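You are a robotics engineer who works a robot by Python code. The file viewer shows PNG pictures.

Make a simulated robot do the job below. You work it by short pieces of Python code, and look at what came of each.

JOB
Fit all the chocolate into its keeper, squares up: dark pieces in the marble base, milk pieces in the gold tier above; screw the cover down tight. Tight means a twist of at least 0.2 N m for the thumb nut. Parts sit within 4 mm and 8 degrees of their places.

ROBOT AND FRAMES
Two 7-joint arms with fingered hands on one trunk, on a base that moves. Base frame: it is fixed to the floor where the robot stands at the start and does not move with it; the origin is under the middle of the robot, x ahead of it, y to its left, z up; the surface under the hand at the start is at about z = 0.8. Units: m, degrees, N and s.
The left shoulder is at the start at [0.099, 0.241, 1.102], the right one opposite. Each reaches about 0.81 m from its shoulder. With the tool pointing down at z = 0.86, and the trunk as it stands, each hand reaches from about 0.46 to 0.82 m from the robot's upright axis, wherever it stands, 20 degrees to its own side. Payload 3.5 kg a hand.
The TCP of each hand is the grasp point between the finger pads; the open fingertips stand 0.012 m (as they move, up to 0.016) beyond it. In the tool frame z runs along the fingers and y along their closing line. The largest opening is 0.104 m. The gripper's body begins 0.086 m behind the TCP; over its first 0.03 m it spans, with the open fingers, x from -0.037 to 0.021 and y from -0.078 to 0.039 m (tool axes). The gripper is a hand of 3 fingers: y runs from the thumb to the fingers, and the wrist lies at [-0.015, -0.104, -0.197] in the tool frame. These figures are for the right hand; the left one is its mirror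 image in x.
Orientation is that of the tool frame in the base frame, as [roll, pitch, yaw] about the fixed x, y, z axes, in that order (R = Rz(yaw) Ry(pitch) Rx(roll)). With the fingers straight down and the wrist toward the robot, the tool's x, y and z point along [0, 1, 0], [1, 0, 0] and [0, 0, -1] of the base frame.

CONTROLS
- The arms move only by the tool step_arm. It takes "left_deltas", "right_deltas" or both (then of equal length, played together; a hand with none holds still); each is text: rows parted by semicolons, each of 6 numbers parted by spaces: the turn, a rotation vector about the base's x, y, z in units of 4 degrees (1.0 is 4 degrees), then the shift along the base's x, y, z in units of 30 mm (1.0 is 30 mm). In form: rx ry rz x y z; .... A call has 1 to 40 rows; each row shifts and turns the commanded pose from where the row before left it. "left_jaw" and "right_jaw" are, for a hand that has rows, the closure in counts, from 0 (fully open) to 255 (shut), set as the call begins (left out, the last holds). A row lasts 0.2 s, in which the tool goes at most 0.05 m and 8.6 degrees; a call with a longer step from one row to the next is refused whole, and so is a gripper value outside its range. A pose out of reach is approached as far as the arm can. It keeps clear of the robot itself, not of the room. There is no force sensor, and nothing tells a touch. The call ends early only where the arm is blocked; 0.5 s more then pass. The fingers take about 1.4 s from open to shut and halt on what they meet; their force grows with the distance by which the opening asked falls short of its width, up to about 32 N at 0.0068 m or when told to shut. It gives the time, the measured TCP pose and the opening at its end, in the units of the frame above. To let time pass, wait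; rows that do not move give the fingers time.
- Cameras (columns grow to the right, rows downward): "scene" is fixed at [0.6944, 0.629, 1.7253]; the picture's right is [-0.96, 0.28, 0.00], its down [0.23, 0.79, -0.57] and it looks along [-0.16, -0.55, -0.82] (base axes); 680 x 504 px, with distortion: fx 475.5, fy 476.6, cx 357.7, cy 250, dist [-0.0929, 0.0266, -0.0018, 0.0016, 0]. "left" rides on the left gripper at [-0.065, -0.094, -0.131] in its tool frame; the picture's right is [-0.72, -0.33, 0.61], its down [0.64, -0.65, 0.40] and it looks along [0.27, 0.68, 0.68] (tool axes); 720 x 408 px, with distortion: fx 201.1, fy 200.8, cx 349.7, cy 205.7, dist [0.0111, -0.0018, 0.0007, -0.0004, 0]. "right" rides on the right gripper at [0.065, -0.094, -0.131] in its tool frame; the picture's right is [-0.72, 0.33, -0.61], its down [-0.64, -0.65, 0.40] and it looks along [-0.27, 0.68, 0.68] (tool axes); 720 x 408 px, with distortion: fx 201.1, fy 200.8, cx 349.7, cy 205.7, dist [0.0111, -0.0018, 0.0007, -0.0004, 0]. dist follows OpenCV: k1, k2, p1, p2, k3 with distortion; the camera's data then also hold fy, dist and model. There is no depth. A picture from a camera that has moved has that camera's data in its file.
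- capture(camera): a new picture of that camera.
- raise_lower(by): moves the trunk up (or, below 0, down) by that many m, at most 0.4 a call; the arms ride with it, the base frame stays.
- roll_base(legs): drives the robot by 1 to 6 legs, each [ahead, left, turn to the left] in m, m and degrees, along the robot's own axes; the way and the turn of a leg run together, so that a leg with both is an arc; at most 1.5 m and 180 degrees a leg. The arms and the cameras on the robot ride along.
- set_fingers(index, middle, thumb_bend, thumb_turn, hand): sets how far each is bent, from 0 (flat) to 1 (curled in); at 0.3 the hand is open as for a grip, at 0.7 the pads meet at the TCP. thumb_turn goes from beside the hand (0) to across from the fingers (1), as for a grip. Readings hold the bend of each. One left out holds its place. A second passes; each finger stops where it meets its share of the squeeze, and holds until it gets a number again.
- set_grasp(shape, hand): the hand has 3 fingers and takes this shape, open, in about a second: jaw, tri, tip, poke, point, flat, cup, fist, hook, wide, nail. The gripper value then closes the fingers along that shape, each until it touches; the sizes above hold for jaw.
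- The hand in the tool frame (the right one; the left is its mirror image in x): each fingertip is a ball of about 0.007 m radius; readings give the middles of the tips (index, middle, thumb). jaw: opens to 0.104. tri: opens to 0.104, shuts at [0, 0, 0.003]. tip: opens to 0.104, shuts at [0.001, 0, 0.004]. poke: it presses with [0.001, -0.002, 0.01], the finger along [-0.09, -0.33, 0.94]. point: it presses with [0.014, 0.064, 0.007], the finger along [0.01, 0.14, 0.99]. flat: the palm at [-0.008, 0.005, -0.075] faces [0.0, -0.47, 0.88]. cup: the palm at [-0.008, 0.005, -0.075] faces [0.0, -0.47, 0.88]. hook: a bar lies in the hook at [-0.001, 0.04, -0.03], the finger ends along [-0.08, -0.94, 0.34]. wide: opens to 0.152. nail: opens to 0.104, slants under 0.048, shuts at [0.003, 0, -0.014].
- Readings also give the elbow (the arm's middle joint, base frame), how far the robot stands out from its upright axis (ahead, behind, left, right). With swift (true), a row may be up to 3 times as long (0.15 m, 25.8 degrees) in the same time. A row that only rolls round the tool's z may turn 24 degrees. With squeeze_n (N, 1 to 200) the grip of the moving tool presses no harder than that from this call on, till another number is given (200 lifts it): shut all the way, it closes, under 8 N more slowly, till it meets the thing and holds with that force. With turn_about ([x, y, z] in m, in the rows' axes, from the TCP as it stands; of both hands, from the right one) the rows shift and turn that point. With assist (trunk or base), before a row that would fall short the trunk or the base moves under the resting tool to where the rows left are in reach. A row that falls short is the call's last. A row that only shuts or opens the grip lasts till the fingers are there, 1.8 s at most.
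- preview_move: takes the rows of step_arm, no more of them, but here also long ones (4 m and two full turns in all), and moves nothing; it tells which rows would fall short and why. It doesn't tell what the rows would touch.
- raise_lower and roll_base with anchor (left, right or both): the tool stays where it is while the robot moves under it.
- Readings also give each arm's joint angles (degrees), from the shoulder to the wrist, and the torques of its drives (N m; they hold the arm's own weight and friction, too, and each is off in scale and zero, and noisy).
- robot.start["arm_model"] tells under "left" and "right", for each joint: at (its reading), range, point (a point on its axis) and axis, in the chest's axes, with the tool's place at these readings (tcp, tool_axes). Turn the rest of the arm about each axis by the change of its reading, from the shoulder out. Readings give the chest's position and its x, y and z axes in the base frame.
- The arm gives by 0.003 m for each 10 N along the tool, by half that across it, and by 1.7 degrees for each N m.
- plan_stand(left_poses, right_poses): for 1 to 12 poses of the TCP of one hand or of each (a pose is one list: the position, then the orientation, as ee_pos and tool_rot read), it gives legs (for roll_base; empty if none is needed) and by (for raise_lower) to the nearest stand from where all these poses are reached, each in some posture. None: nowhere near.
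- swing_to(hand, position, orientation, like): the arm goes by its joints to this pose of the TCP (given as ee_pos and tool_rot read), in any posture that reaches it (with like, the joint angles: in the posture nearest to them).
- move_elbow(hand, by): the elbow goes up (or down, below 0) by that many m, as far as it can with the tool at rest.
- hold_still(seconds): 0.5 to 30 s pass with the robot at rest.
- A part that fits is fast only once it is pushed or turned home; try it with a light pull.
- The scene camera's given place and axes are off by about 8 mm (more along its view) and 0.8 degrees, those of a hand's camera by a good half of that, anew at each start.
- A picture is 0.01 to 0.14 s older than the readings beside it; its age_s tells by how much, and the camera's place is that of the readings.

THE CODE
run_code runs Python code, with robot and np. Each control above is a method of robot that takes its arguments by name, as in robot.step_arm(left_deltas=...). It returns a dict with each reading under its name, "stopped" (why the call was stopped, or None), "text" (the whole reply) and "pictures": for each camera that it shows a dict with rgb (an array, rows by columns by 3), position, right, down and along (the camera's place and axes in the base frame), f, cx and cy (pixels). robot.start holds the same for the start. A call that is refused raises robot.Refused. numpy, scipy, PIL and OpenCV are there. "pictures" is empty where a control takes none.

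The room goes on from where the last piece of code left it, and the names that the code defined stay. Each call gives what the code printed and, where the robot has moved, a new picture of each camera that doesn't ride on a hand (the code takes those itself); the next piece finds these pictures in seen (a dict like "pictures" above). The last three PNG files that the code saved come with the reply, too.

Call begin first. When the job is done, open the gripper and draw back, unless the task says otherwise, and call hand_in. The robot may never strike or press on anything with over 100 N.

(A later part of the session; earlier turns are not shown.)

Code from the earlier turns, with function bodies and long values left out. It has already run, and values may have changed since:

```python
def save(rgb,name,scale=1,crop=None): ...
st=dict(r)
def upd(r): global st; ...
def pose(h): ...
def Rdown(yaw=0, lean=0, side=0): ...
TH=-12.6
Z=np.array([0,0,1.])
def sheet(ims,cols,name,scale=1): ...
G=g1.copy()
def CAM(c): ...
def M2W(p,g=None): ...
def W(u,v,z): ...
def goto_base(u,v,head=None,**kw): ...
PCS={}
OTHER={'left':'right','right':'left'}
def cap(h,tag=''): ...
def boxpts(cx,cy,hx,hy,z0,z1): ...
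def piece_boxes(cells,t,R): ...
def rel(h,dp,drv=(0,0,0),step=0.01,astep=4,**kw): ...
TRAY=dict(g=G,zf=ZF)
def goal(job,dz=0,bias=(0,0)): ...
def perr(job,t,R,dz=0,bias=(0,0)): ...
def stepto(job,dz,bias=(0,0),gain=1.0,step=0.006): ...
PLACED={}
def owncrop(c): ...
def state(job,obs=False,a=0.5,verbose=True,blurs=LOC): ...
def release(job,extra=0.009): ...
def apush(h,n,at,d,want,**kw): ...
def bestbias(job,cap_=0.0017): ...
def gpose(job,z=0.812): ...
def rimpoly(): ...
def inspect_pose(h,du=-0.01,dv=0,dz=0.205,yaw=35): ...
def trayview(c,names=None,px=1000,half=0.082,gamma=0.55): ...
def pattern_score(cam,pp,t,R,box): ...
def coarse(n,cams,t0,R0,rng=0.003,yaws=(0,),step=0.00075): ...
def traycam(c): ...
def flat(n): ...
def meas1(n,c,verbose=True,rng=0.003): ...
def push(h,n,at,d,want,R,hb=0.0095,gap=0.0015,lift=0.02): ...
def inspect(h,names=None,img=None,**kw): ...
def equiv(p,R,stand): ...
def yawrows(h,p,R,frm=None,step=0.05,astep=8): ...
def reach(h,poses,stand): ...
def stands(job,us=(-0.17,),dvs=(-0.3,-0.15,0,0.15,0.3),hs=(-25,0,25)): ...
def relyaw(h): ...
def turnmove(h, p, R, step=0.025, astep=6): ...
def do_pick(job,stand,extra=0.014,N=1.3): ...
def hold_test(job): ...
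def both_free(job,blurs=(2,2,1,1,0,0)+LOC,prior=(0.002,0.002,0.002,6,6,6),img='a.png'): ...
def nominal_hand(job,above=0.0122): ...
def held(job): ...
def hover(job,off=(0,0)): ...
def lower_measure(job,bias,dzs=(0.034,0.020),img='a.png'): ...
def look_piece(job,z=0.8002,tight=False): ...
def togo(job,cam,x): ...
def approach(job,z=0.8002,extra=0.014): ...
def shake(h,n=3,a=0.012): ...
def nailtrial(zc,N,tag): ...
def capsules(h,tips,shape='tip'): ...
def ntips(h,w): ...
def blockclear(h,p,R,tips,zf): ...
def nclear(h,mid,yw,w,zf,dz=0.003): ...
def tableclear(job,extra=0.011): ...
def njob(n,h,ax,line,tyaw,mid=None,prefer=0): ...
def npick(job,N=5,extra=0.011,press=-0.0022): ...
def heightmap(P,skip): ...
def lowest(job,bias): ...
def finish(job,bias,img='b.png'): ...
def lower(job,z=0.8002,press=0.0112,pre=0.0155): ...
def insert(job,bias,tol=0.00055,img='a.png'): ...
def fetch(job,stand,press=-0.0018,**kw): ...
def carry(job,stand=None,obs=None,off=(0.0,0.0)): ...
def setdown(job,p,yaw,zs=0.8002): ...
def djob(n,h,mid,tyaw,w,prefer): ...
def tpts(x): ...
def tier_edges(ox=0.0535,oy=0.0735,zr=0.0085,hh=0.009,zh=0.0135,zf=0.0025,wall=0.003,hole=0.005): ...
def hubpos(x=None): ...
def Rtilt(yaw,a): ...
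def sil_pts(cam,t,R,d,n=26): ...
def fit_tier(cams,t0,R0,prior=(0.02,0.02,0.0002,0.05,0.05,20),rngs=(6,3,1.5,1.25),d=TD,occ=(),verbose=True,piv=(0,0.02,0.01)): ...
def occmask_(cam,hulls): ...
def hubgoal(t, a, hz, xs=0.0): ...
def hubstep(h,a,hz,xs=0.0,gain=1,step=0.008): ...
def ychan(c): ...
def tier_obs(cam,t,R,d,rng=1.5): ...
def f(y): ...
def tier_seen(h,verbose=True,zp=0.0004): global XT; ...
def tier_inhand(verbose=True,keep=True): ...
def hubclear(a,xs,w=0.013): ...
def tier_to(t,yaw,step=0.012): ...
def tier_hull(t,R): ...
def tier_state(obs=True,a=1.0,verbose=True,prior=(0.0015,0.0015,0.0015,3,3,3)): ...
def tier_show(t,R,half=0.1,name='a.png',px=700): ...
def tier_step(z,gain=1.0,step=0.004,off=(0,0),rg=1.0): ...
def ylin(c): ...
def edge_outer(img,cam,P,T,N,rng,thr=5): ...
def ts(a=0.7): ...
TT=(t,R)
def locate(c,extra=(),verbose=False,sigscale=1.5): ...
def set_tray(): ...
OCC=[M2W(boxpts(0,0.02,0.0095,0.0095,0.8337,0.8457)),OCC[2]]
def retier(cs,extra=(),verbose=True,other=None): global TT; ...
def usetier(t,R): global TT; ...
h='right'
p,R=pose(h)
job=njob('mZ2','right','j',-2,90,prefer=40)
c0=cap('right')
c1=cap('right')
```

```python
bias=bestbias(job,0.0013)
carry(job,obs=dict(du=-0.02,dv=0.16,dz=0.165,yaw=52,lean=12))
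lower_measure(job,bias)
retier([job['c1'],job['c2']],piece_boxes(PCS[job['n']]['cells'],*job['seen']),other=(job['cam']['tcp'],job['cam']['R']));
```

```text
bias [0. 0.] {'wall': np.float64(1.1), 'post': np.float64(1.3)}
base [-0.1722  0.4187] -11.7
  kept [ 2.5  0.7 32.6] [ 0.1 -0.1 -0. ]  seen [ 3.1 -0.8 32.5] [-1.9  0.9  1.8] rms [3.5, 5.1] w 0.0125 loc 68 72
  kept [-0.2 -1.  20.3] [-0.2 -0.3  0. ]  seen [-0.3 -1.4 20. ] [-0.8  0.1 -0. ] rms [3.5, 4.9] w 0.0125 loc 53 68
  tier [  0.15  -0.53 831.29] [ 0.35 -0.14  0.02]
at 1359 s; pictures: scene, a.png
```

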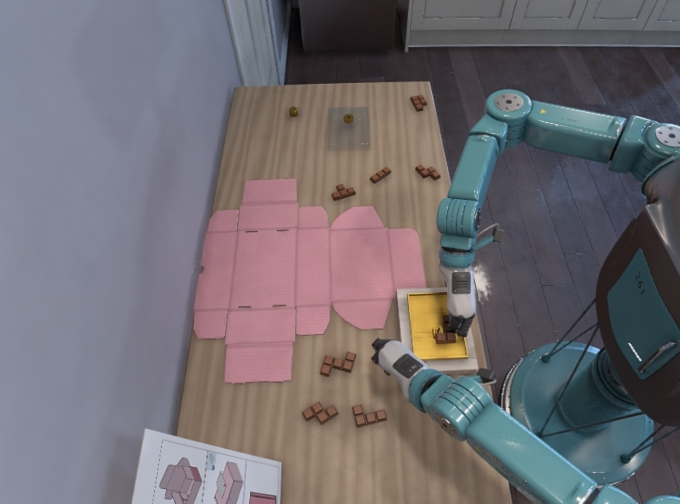

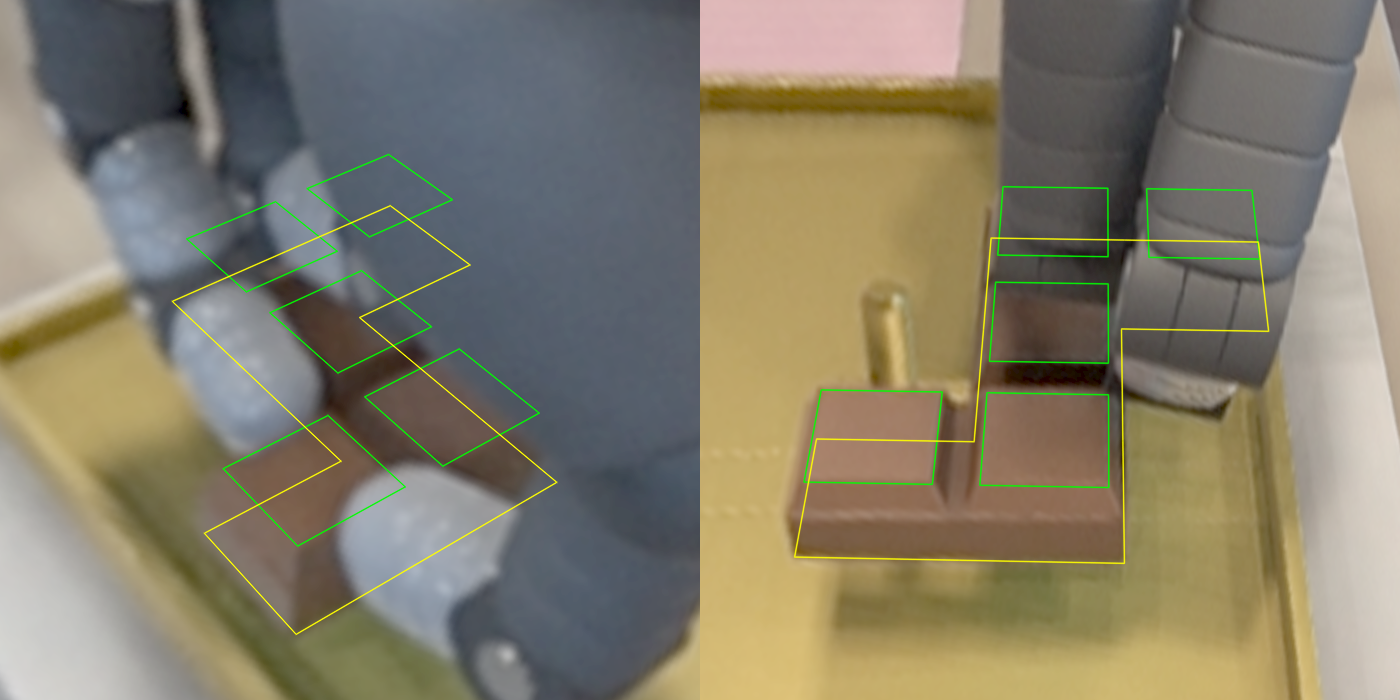

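```python
def finish(job,bias,img='b.png'):
    h=job['h']; release(job,0.007); rel(h,[0,0,0.008],step=0.004); rel(h,[0,0,0.046],step=0.01)
    PLACED[job['n']]=goal(job,0,bias)
    c=inspect(h,names=[]); c2=cap(OTHER[h]); usetier(*retier([c,c2],other=(CAM(c)['tcp'],CAM(c)['R'])))
    for n in PLACED:
        if n[0]=='m': meas1(n,c)
    save(trayview(c,gamma=0.8),img)
    print('observer:',end=''); keep=PLACED[job['n']]; meas1(job['n'],c2); PLACED[job['n']]=keep
    return c,c2
bias=(0.0001,0.0001)
stepto(job,0.0145,bias); state(job,True); ok=insert(job,bias,tol=0.0005)
print(ok)
if ok: c,c2=finish(job,bias)
```

```text
kept [-0.  -0.2 14.9] [-0.1 -0.1 -0. ]  seen [-0.1 -0.2 14.8] [ 0.5  0.5 -0.1] rms [3.6, 4.7] w 0.0125 loc 51 69
release height 0.9
   servo [-0.18 -0.29  5.31] [ 0.2  0.2 -0.1] max 0.32
   servo [-0.33 -0.37  0.42] [ 0.2  0.2 -0.1] max 0.40
   servo [-0.07  1.02  0.77] [ 0.2  0.2 -0. ] max 1.04
   servo [-0.01  0.32  0.4 ] [ 0.2 -0.3  0. ] max 0.32
  kept [0.1 0.4 1.3] [ 0.2 -0.3  0. ]  seen [0.1 0.7 2. ] [ 1.7 -0.2 -1.9] rms [3.6, 4.6] w 0.0131 loc 49 68
True
opened 0.0246
right at [0.4954 0.2218 0.9033] err mm [-2.5 -1.1  1.4] deg [ 0.21  0.37 -0.15]
right loc n 106 med 0.07 nz [ 1.15  0.39 -0.64] [ 0.03 -0.04  0.07] sd [0.15 0.17 0.16]
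  tier [  0.08  -0.37 831.06] [ 0.54 -0.12 -0.12]
    mZ2 off [-0.1  0.1] yaw -1.2 score 0.93
observer:    mZ2 off [ 0.1  -0.85] yaw -1.5 score 0.83
at 1369 s; pictures: scene, a.png, b.png
```

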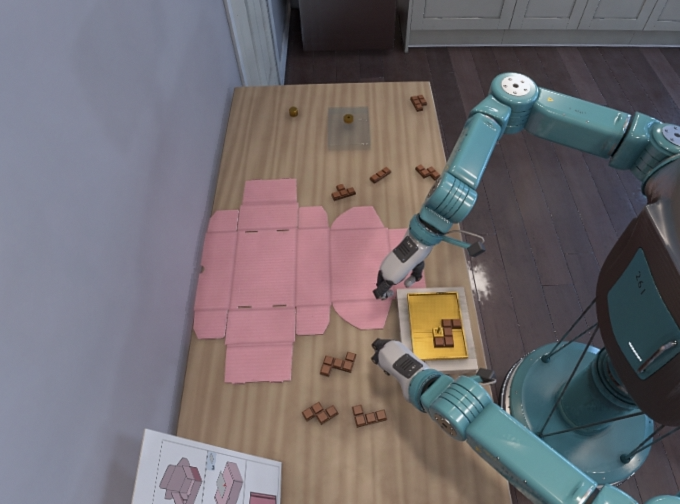

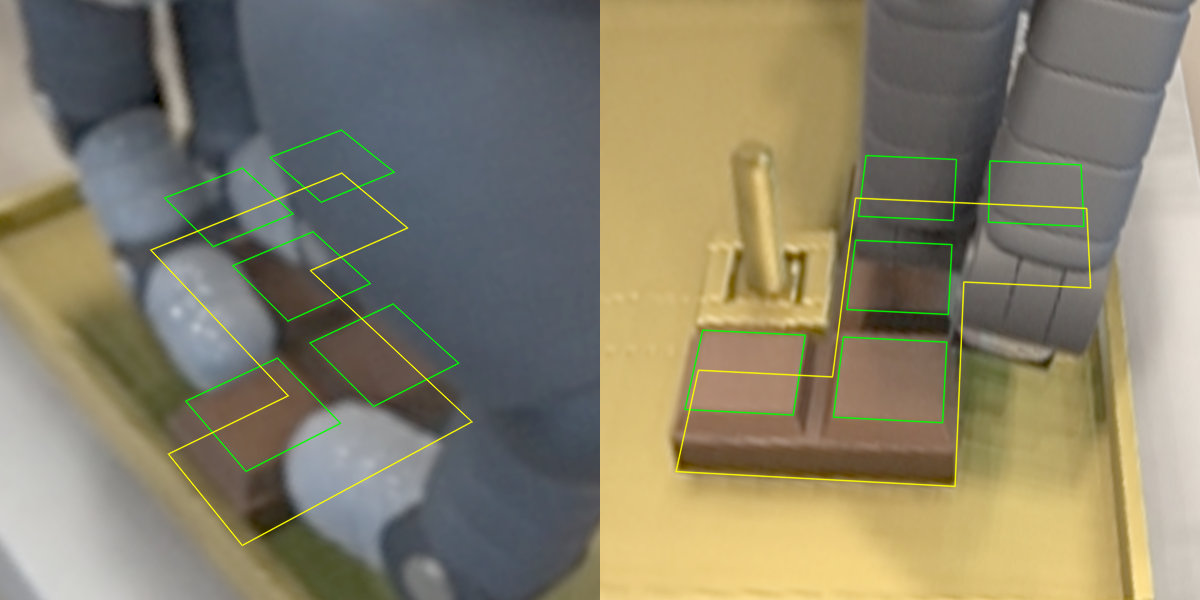

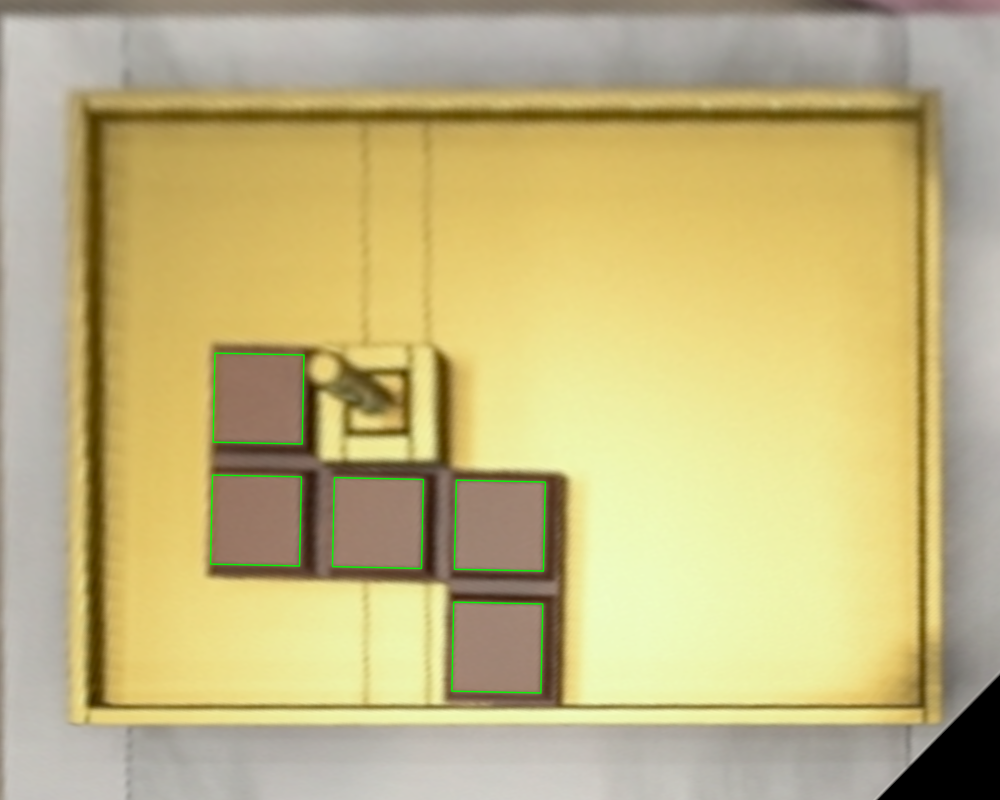

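```python
cams=[traycam(c),traycam(c2)]; t0,R0=flat('mZ2')
for dz in(0,0.0004,0.0008,0.0012):
    r=[coarse('mZ2',[cm],t0+dz*Z,R0,rng=0.0015) for cm in cams]
    print(dz,[np.round(perr(job,t,R)[0][:2]*1e3,2) for s,t,R in r],[round(s,2) for s,t,R in r])
```

```text
0 [array([-0.1,  0.1]), array([ 0.1 , -0.85])] [np.float64(0.93), np.float64(0.83)]
0.0004 [array([-0.1, -0. ]), array([ 0.2 , -0.55])] [np.float64(0.94), np.float64(0.83)]
0.0008 [array([-0.1, -0.1]), array([ 0.1, -0.2])] [np.float64(0.94), np.float64(0.84)]
0.0012 [array([-0.1, -0.2]), array([0.1, 0.2])] [np.float64(0.94), np.float64(0.84)]
at 1369 s; pictures: none, as the robot has not moved
```

```python
def set_tray():
    t,R=TT; g=G.copy(); g[:2]=t[:2]; g[3]=np.degrees(np.arctan2(R[1,0],R[0,0]))
    TRAY.update(g=g,zf=0.8344,rim=0.8403,outer=(0.0535,0.0735),pref='m')
set_tray(); meas1('mZ2',c); OCC[0]=M2W(boxpts(0,0.02,0.0095,0.0095,0.8344,0.8462))
job=njob('mS2','right','j',-1,90,prefer=30)
stands(job,us=(-0.22,),dvs=(0,0.1,0.2),hs=(0,))
fetch(job,(-0.22,0.08,0))
bias=bestbias(job,0.0013)
carry(job,obs=dict(du=-0.08,dv=0.12,dz=0.165,yaw=28,lean=12))
lower_measure(job,bias)
```

```text
mZ2 off [-0.1 -0.1] yaw -1.2 score 0.94
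mS2 right pickyaw 28 at [ 0.306 -0.077] near {} rod 8
mS2 right pickyaw 28 [ 0.3061 -0.0773]
  u -0.22 head 0 [(0, 'ok'), (0.1, 'ok'), (0.2, 'ok')]
left at [0.5586 0.3672 0.9425] err mm [-1.5  0.9  2.5] deg [0. 0. 0.]
left at [0.521  0.5613 0.9984] err mm [-1.3  2.5 -1.6] deg [-0.1 -0.4 -0.2]
right at [0.4987 0.2225 0.9398] err mm [ 3.5  0.5 -0.2] deg [0. 0. 0.]
right at [0.4176 0.0873 0.9991] err mm [ 0.  -3.  -0.9] deg [ 0. -0. -0.]
base [-0.2253  0.0722] -12.6
piece [  0.2662  -0.1251   0.8006 -74.6244] spread [0.3 0.6 0.9 0.3] rms 3.1
down: above -2.2 xy [1. 0.] w 49.4 tries 1
widths 33.0 33.1 33.1 (piece 38.8)
bias [0.2 0.2] {'wall': np.float64(1.3)}
base [-0.1764  0.4152] -11.9
left at [0.5089 0.392  0.8821] err mm [-3.5 -0.6 -0.3] deg [ 0.08 -0.07 -0.1 ]
  kept [-1.3 -0.2 33.4] [ 0.   0.1 -0.2]  seen [-1.2 -2.4 32.7] [-1.4 -4.  -0.2] rms [4.4, 4.7] w 0.0331 loc 57 77
  kept [ 1.3  0.6 18.3] [-0.1 -0.2  0.3]  seen [ 1.3  0.7 18.3] [ 0.7 -0.2  0.4] rms [4.9, 5.0] w 0.0331 loc 60 78
at 1409 s; pictures: scene, hold.png, a.png
```

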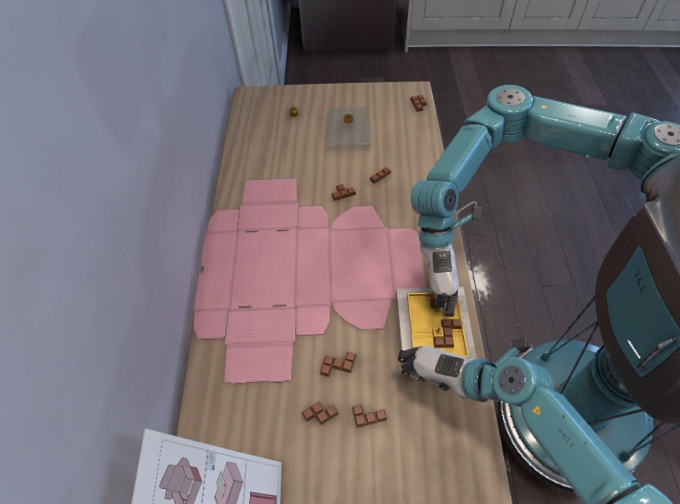

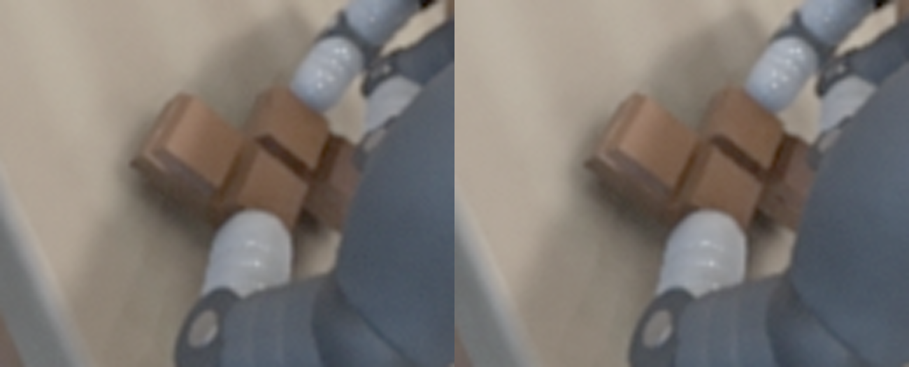

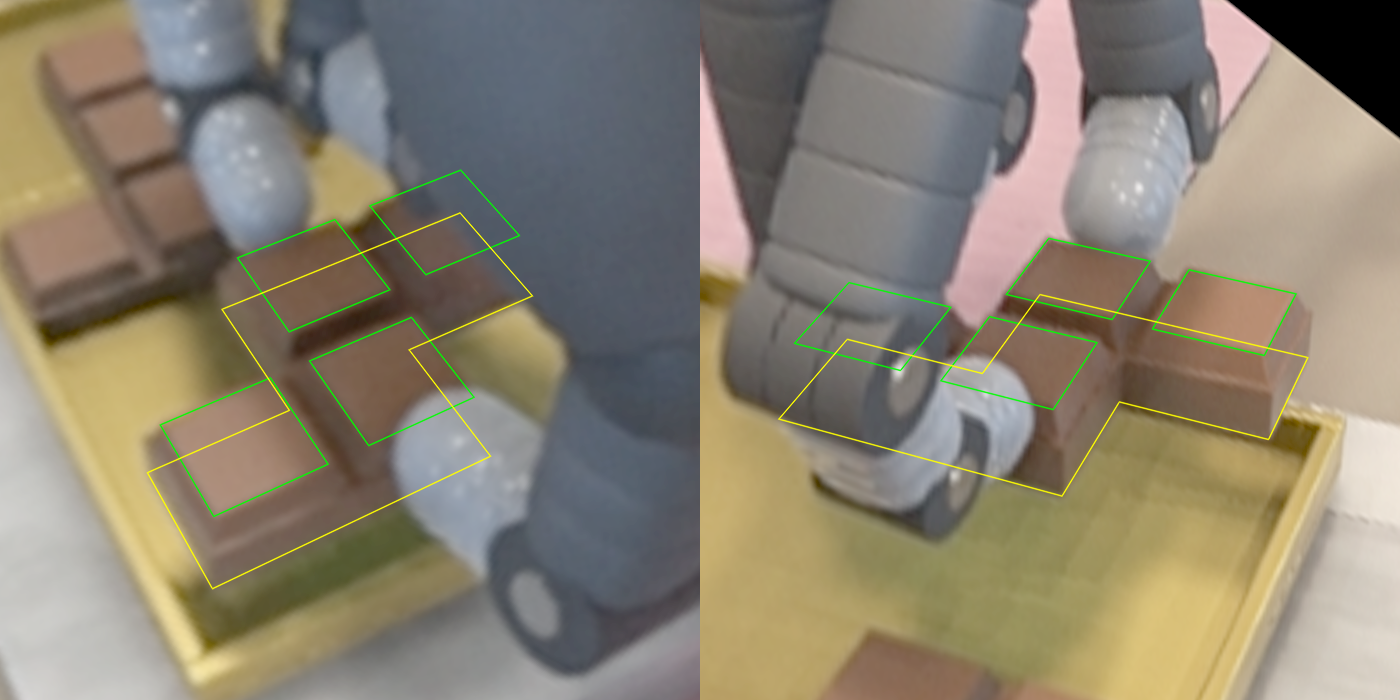

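```python
bias=(0,0)
stepto(job,0.0145,bias); state(job,True); ok=insert(job,bias,tol=0.0005)
print(ok)
if ok: c,c2=finish(job,bias)
```

```text
kept [ 1.  -1.6 15.5] [ 0.   0.3 -0.2]  seen [ 1.  -1.7 15.6] [ 0.1 -0.  -0.2] rms [4.9, 4.8] w 0.0331 loc 58 77
release height 5.9
   servo [ 1.04 -1.63  6.05] [ 0.1  0.1 -0.2] max 1.72
   servo [-1.22  0.73  1.66] [0.1 0.1 0.3] max 1.32
   servo [0.62 0.82 0.04] [ 0.  -0.4 -0.2] max 0.93
   servo [-0.72  0.55 -0.12] [-0.   0.2 -0.2] max 0.80
   servo [-0.77  0.57 -0.1 ] [-0.   0.1  0.2] max 0.83
   servo [ 0.14 -0.51 -0.39] [0.  0.1 0.2] max 0.63
   servo [-0.64  0.56 -0.57] [-0.1 -0.3 -0.2] max 0.72
   servo [ 1.02 -0.22  0.52] [-0.  -0.1  0.1] max 1.04
   servo [ 0.24 -0.63 -0.48] [-0.  -0.1  0. ] max 0.64
   servo [ 0.57 -0.61  0.9 ] [-0. -0.  0.] max 0.63
   servo [-0.45  0.44  0.03] [-0.1 -0.1  0.1] max 0.48
  kept [-0.5  0.4  6. ] [-0.1 -0.1  0.1]  seen [-0.8  0.3  5.6] [0.4 0.  0.1] rms [5.6, 5.0] w 0.0331 loc 58 77
True
opened 0.0438
right loc n 104 med 0.07 nz [ 0.68 -0.02 -1.07] [ 0.02 -0.01  0.03] sd [0.15 0.17 0.16]
  tier [  0.07  -0.24 831.12] [ 0.41 -0.08 -0.03]
    mZ2 off [-0.1 -0.1] yaw -1.2 score 0.93
    mS2 off [0.2 0.4] yaw -0.3 score 0.91
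observer:    mS2 off [-0.1  0.3] yaw -0.3 score 0.80
at 1422 s; pictures: scene, a.png, b.png
```

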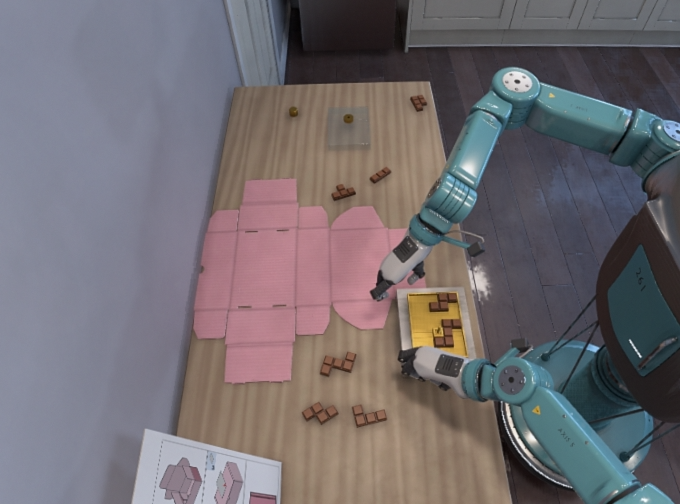

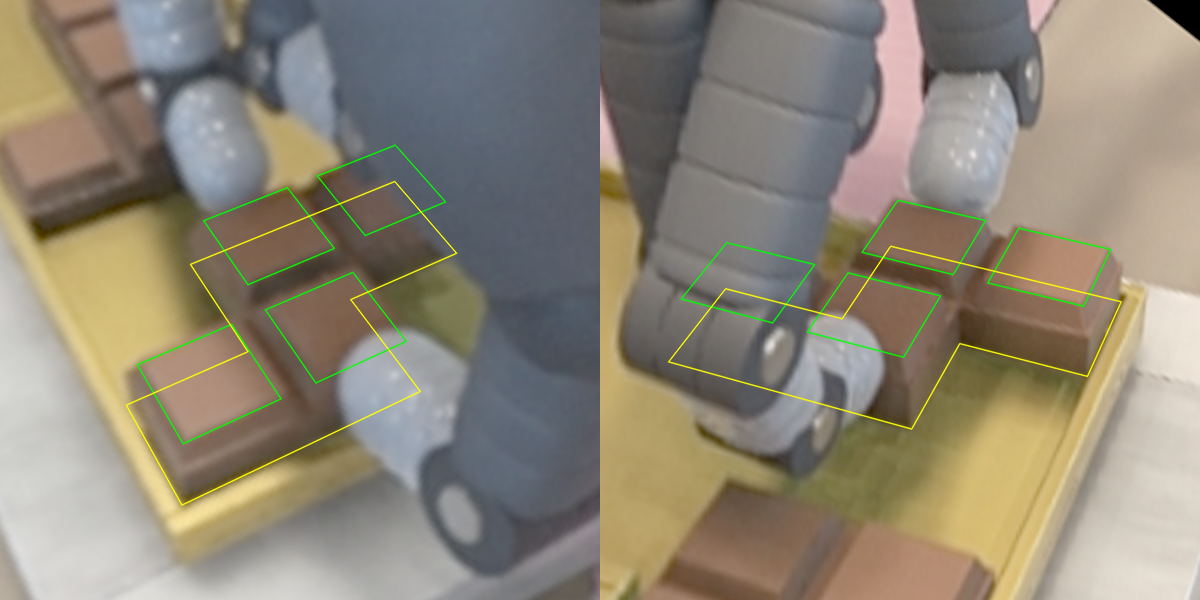

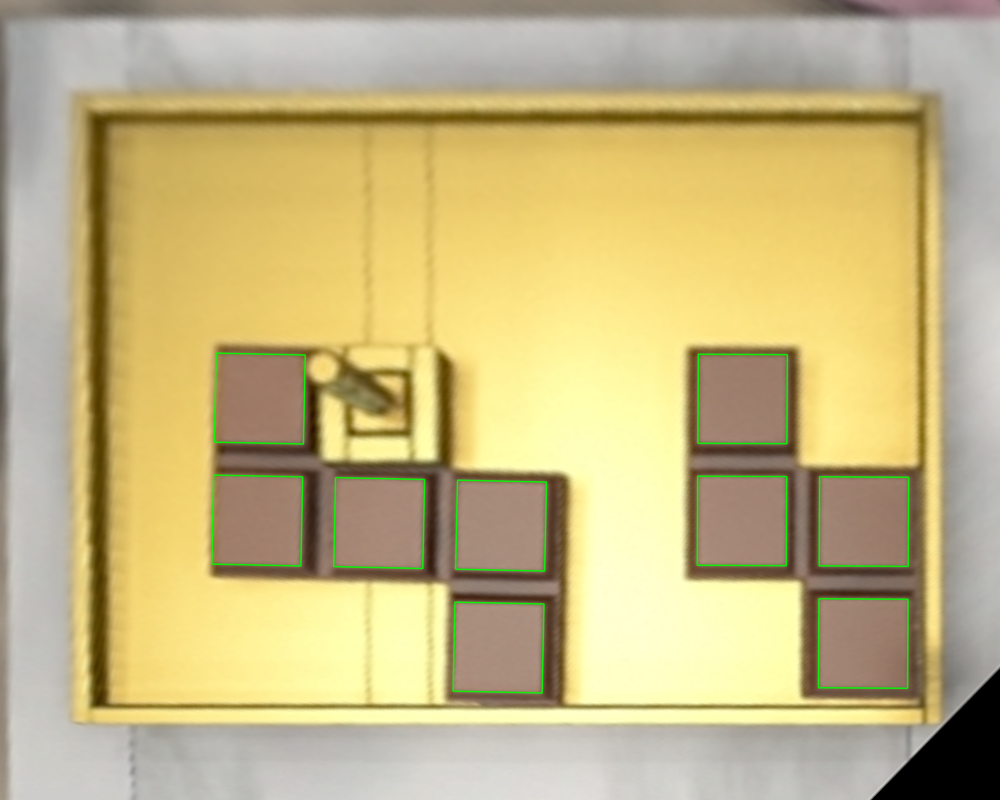

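```python
job=njob('mI','right','j',1,90,prefer=-50)
stands(job,us=(-0.15,),dvs=(0.1,0.2,0.3),hs=(0,))
fetch(job,(-0.15,0.14,0))
bias=bestbias(job,0.0013)
carry(job,obs=dict(du=-0.07,dv=0.10,dz=0.165,yaw=28,lean=12))
lower_measure(job,bias)
```

```text
mI right pickyaw -53 at [ 0.431 -0.075] near {} rod 19
mI right pickyaw -53 [ 0.4314 -0.0747]
  u -0.15 head 0 [(0.1, 'ok'), (0.2, 'ok'), (0.3, 'ok')]
left at [0.512  0.3919 0.9409] err mm [ 3.  -0.3  0.9] deg [0. 0. 0.]
left at [0.5157 0.5573 0.9978] err mm [-1.8  1.1 -2.2] deg [-0.08  0.27  0.1 ]
right at [0.4126 0.0877 1.0054] err mm [-0.2 -0.   5.4] deg [ 0.21 -0.29 -0.  ]
base [-0.1514  0.1448] -11.9
piece [ 0.3869 -0.1752  0.8003 24.5584] spread [0.5 0.9 0.6 0.5] rms 3.3
down: above -1.5 xy [-0.2  0. ] w 28.6 tries 3
widths 12.3 12.2 12.2 (piece 18.8)
bias [0. 0.] {'wall': np.float64(1.1), 'mS2': np.float64(1.0)}
base [-0.1651  0.419 ] -12.7
  kept [ 0.2  0.  32.3] [ 0.   0.1 -0.3]  seen [ 0.9 -1.8 31.7] [-0.9 -3.8  0.4] rms [4.9, 4.0] w 0.0117 loc 56 73
  kept [ 0.2  1.6 18.9] [0.1 0.2 0.1]  seen [ 0.5  1.  19.5] [0.7 0.  0.3] rms [4.9, 4.0] w 0.0117 loc 57 73
at 1466 s; pictures: scene, hold.png, a.png
```

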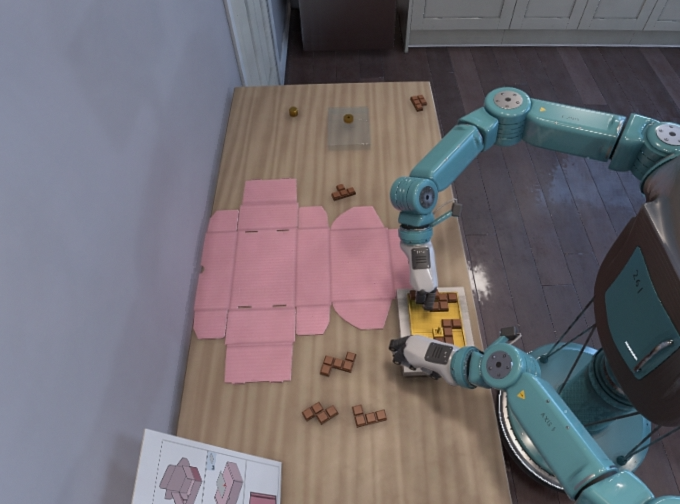

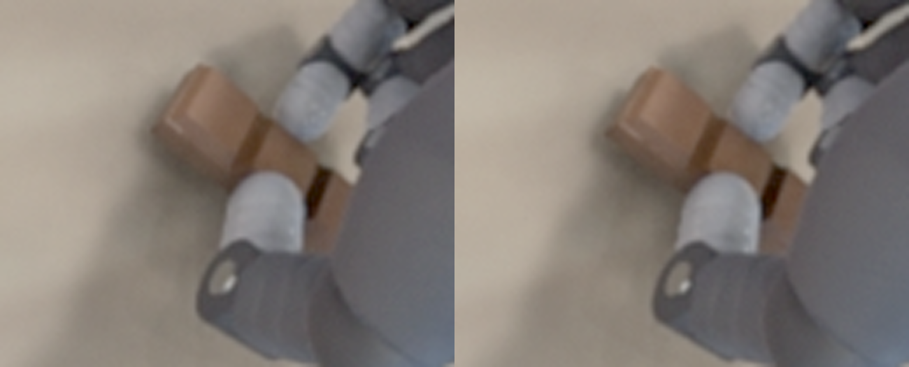

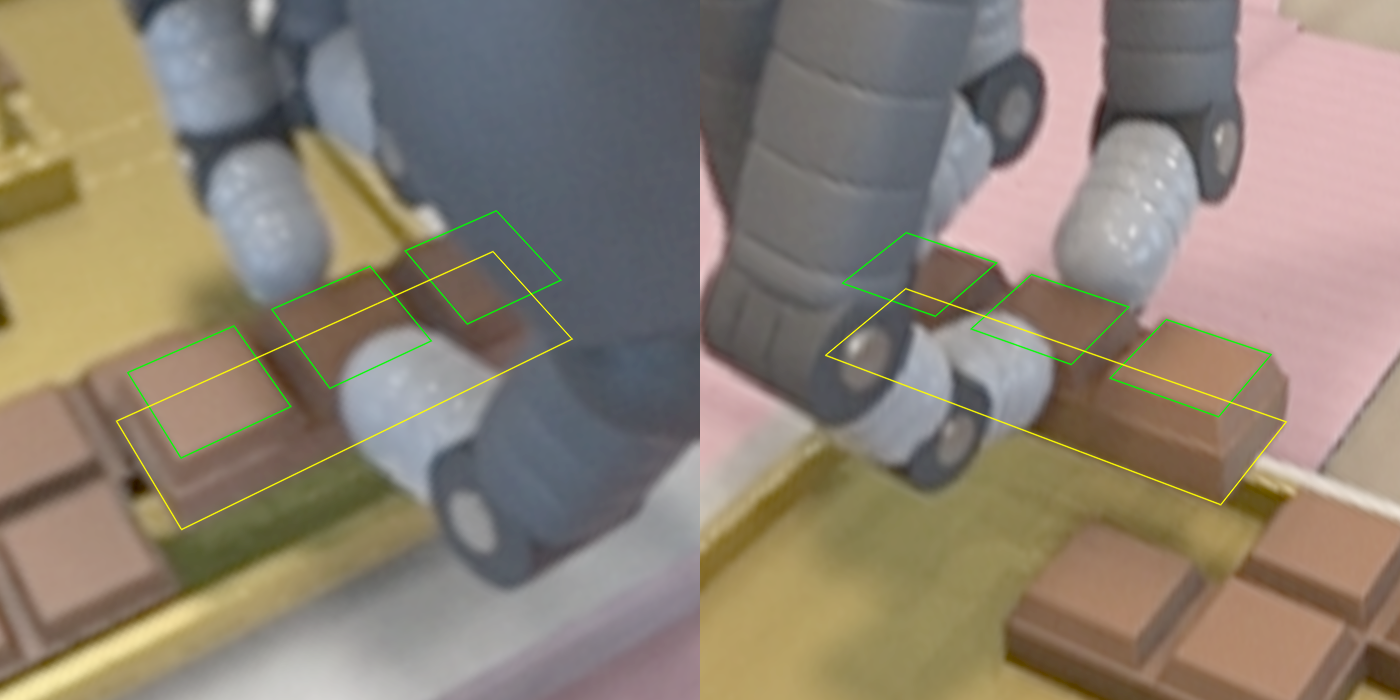

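```python
bias=(0,0)
stepto(job,0.0145,bias); state(job,True); ok=insert(job,bias,tol=0.0005)
print(ok)
if ok: c,c2=finish(job,bias)
```

```text
kept [ 0.6  0.  15.4] [-0.1 -0.4  0.3]  seen [ 0.6  0.2 15. ] [ 0.4 -0.2  0.4] rms [4.9, 4.2] w 0.0117 loc 54 74
release height 2.2
   servo [0.66 0.04 5.86] [ 0.1 -0.3  0.3] max 0.72
   servo [-0.41  0.24 -0.25] [ 0.2  0.2 -0.2] max 0.44
   servo [-0.39 -0.1  -0.65] [-0.3  0.2 -0.2] max 0.42
  kept [-0.4 -0.1  1.6] [-0.3  0.2 -0.2]  seen [-0.3 -0.1  1.8] [-0.9  0.4 -0.9] rms [6.2, 5.8] w 0.0117 loc 52 73
True
opened 0.0257
right at [0.5006 0.2206 0.902 ] err mm [ 2.7 -2.3 -0.2] deg [-0.1  -0.03 -0.05]
right loc n 106 med 0.07 nz [0.86 0.6  0.09] [ 0.04 -0.03  0.14] sd [0.15 0.16 0.16]
  tier [  0.12  -0.21 831.05] [ 0.34 -0.02 -0.07]
    mZ2 off [-0.1 -0.2] yaw -1.2 score 0.93
    mS2 off [0.1 0.3] yaw -0.3 score 0.91
    mI off [-0.1   0.55] yaw -0.9 score 0.90
observer:    mI off [-0.2  0. ] yaw -0.3 score 0.82
at 1475 s; pictures: scene, a.png, b.png
```

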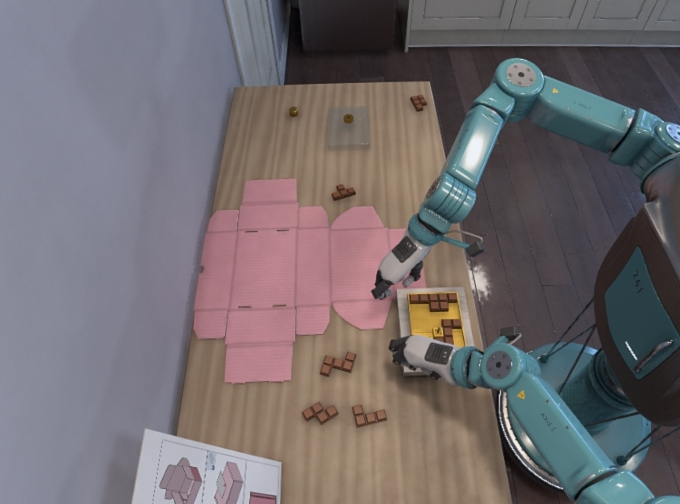

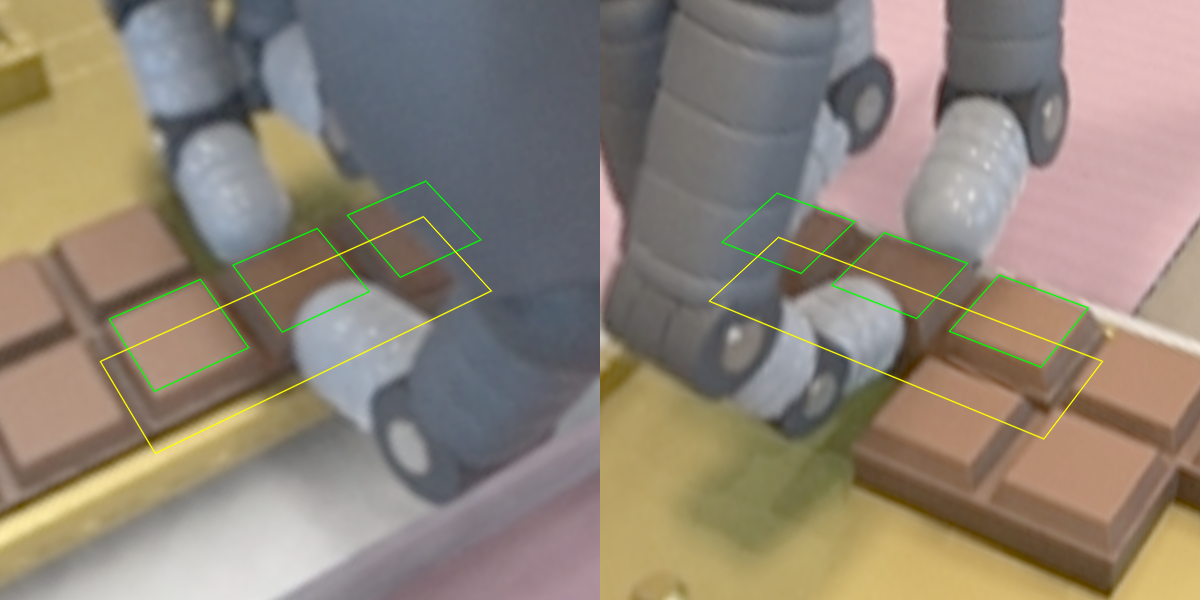

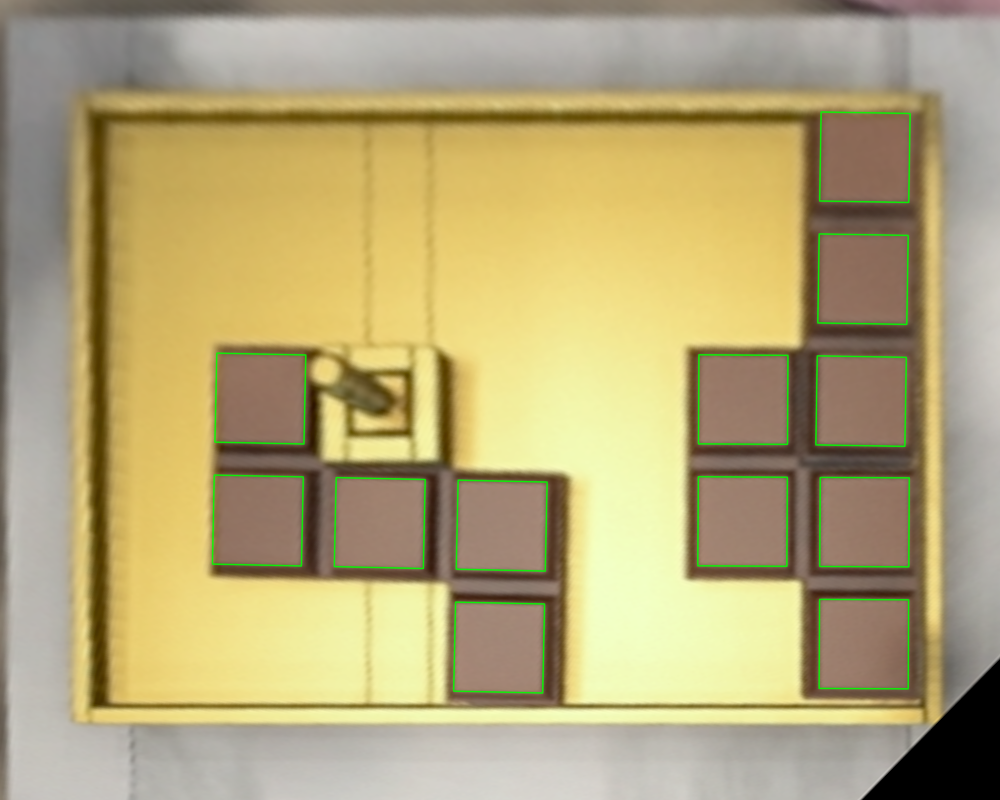

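```python
job=njob('mP','right','i',-1,0)
stands(job,us=(-0.24,),dvs=(0.1,0.2),hs=(0,))
fetch(job,(-0.24,-0.2,0))
bias=bestbias(job,0.0013)
carry(job,obs=dict(du=-0.04,dv=0.17,dz=0.16,yaw=42,lean=12))
lower_measure(job,bias)
```

```text
mP right pickyaw 12 at [ 0.289 -0.362] near {} rod 27
mP right pickyaw 12 [ 0.2885 -0.362 ]
  u -0.24 head 0 [(0.1, 'ok'), (0.2, 'ok')]
right at [0.4202 0.0909 1.0008] err mm [-4.3  2.   0.8] deg [0.2  0.01 0.2 ]
base [-0.2412 -0.1948] -12.7
piece [ 0.2121 -0.4329  0.8003 89.2239] spread [1.3 0.5 0.1 0.1] rms 4.3
down: above -1.7 xy [-0.9  0.4] w 49.2 tries 1
widths 33.5 32.9 32.9 (piece 38.8)
bias [0.  0.6] {'wall': np.float64(1.1), 'mS2': np.float64(1.0), 'mI': np.float64(1.1)}
base [-0.1732  0.4205] -11.8
  kept [ 0.6  1.3 33.3] [ 0.  -0.   0.3]  seen [ 0.3  1.  32.4] [-4.1 -0.5  0.8] rms [4.3, 4.4] w 0.0328 loc 81 79
  kept [-0.6  0.7 21.1] [-0.2  0.3 -0.2]  seen [-0.6  0.7 21.2] [-0.3  0.  -0.1] rms [3.7, 4.5] w 0.0328 loc 79 77
at 1516 s; pictures: scene, hold.png, a.png
```

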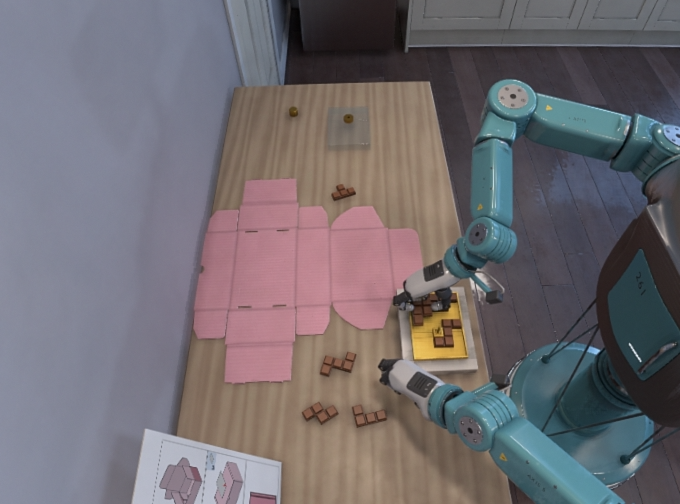

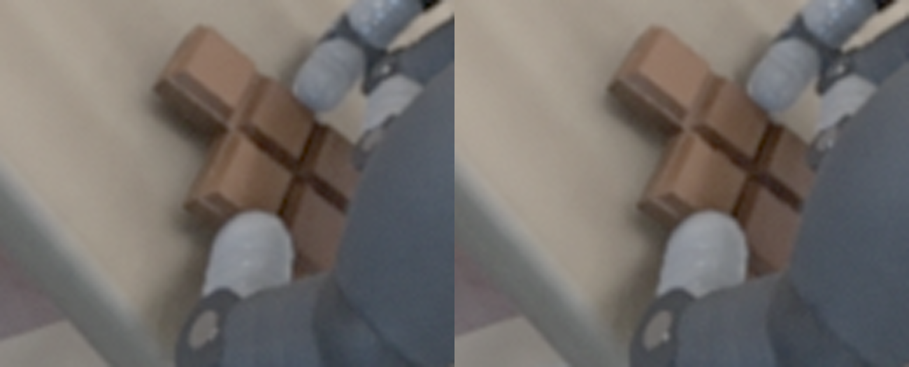

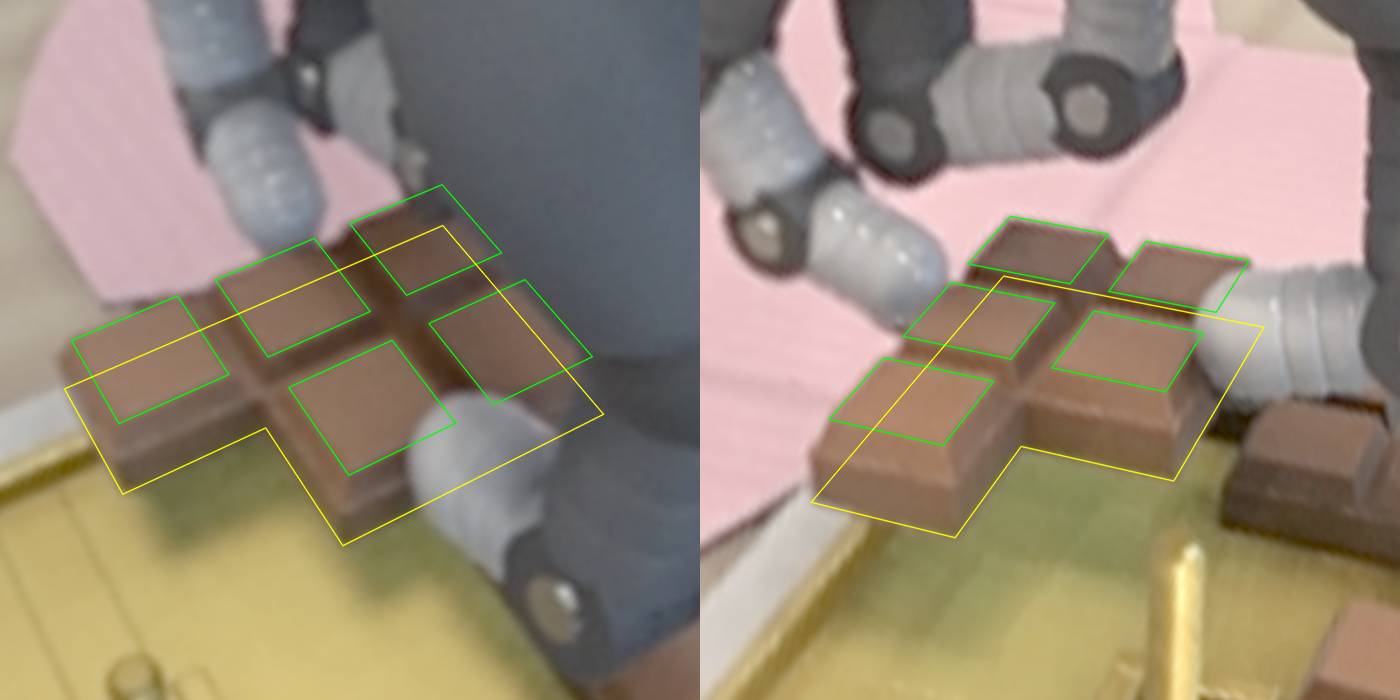

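```python
bias=(0,0.0002)
stepto(job,0.0145,bias); state(job,True); ok=insert(job,bias,tol=0.0005)
print(ok)
if ok: c,c2=finish(job,bias)
```

```text
kept [ 0.1  0.4 14.6] [-0.3  0.1 -0.1]  seen [ 0.   0.4 14.7] [-0.3  0.4 -0.3] rms [3.6, 3.9] w 0.0328 loc 77 77
release height 2.5
   servo [0.07 0.23 5.14] [-0.3  0.3 -0.2] max 0.30
   servo [0.14 1.38 1.01] [ 0.2 -0.3 -0.2] max 1.45
   servo [-0.96  0.47  0.96] [ 0.2 -0.3 -0.2] max 1.04
   servo [ 0.09 -0.69 -0.12] [0.2 0.2 0.3] max 0.81
   servo [-1.15  0.45 -0.31] [-0.3  0.2 -0.2] max 1.22
   servo [-0.34 -0.49 -0.44] [ 0.1 -0.1  0.1] max 0.55
   servo [1.44 0.6  0.57] [-0.  -0.1  0.2] max 1.51
   servo [ 0.13 -0.94 -0.34] [ 0.  -0.1  0.1] max 0.98
   servo [-0.18 -0.07  0.29] [-0.   0.3 -0.3] max 0.32
  kept [-0.2  0.1  2.8] [-0.   0.3 -0.3]  seen [-0.3  0.2  3.2] [-0.6 -0.6 -0.2] rms [3.4, 4.4] w 0.0332 loc 77 71
True
opened 0.0438
right loc n 102 med 0.07 nz [-0.1  -0.08 -0.08] [0.04 0.   0.16] sd [0.15 0.17 0.16]
  tier [  0.84  -0.29 831.07] [0.48 0.03 0.45]
    mZ2 off [-0.2 -0.1] yaw -1.2 score 0.94
    mS2 off [-1.05 -0.45] yaw -0.3 score 0.90
    mI off [-0.3  0. ] yaw -0.3 score 0.91
    mP off [-1.6  -0.75] yaw -0.6 score 0.93
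observer:    mP off [-1.7 -1.1] yaw -0.6 score 0.90
at 1528 s; pictures: scene, a.png, b.png
```

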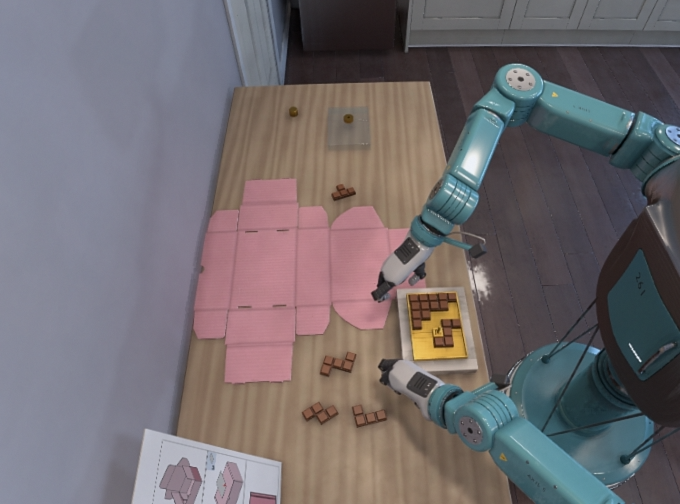

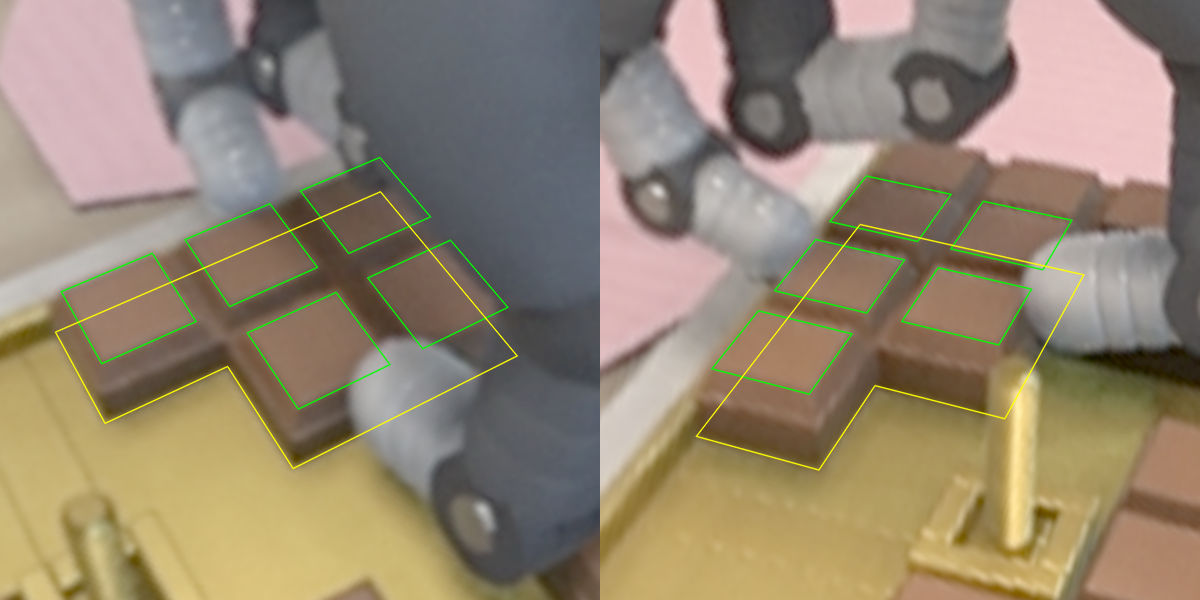

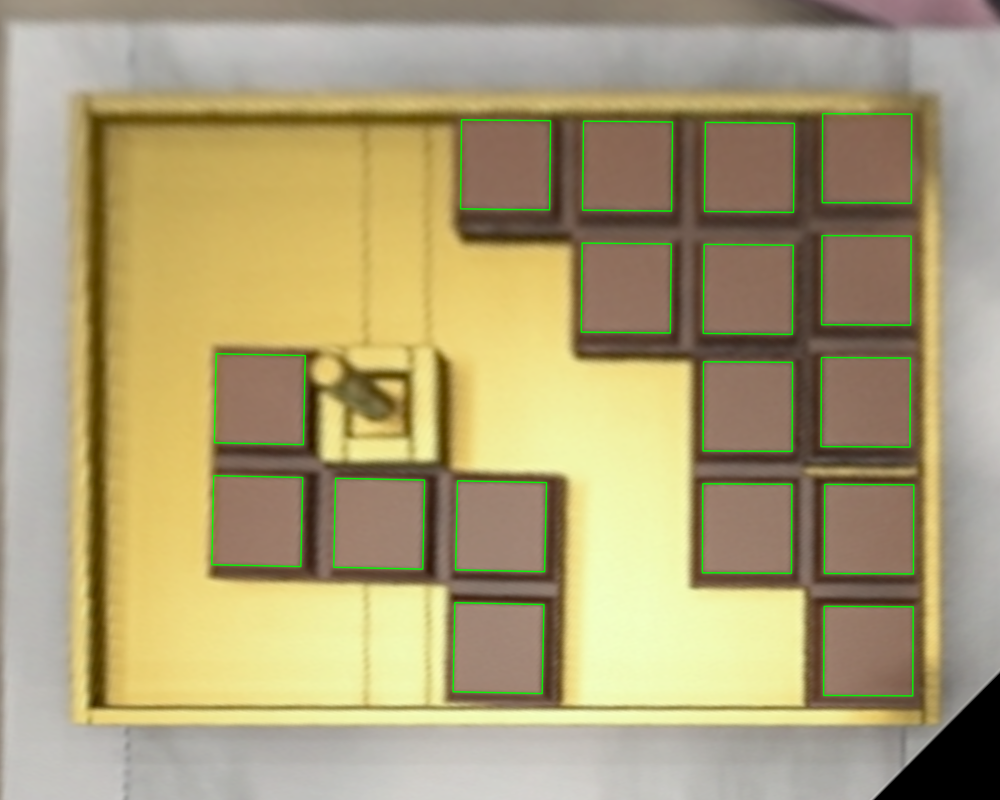

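```python
def recheck(h,img='b.png'):
    c=inspect(h,names=[]); c2=cap(OTHER[h]); usetier(*retier([c,c2],other=(CAM(c)['tcp'],CAM(c)['R'])))
    for n in PLACED:
        if n[0]=='m': meas1(n,c)
    save(trayview(c,gamma=0.8),img); return c,c2
h='right'; upd(robot.set_grasp(shape='poke',hand=h))
apush(h,'mP',(0.5,-1.1),(1,0),0.0001)
apush(h,'mS2',(-1.5,-2.05),(1,0),-0.0003)
c,c2=recheck(h)
```

```text
push mP travel 1.7 finger short by 1.29 z 9.6 rod 21
  push mS2 travel 0.7 finger short by -0.42 z 9.4 rod 46
right at [0.4983 0.2258 0.8991] err mm [ 0.4  2.9 -3.1] deg [0.01 0.32 0.05]
right loc n 106 med 0.06 nz [ 0.24 -0.08  0.33] [0.05 0.01 0.11] sd [0.14 0.16 0.15]
  tier [  0.87  -0.39 831.12] [0.55 0.09 0.47]
    mZ2 off [-0.2 -0. ] yaw -1.2 score 0.94
    mS2 off [ 0.63 -0.25] yaw -1.2 score 0.89
    mI off [-0.2  0.1] yaw 0.0 score 0.91
    mP off [ 0.09 -0.95] yaw 0.0 score 0.93
at 1550 s; pictures: scene, b.png
```

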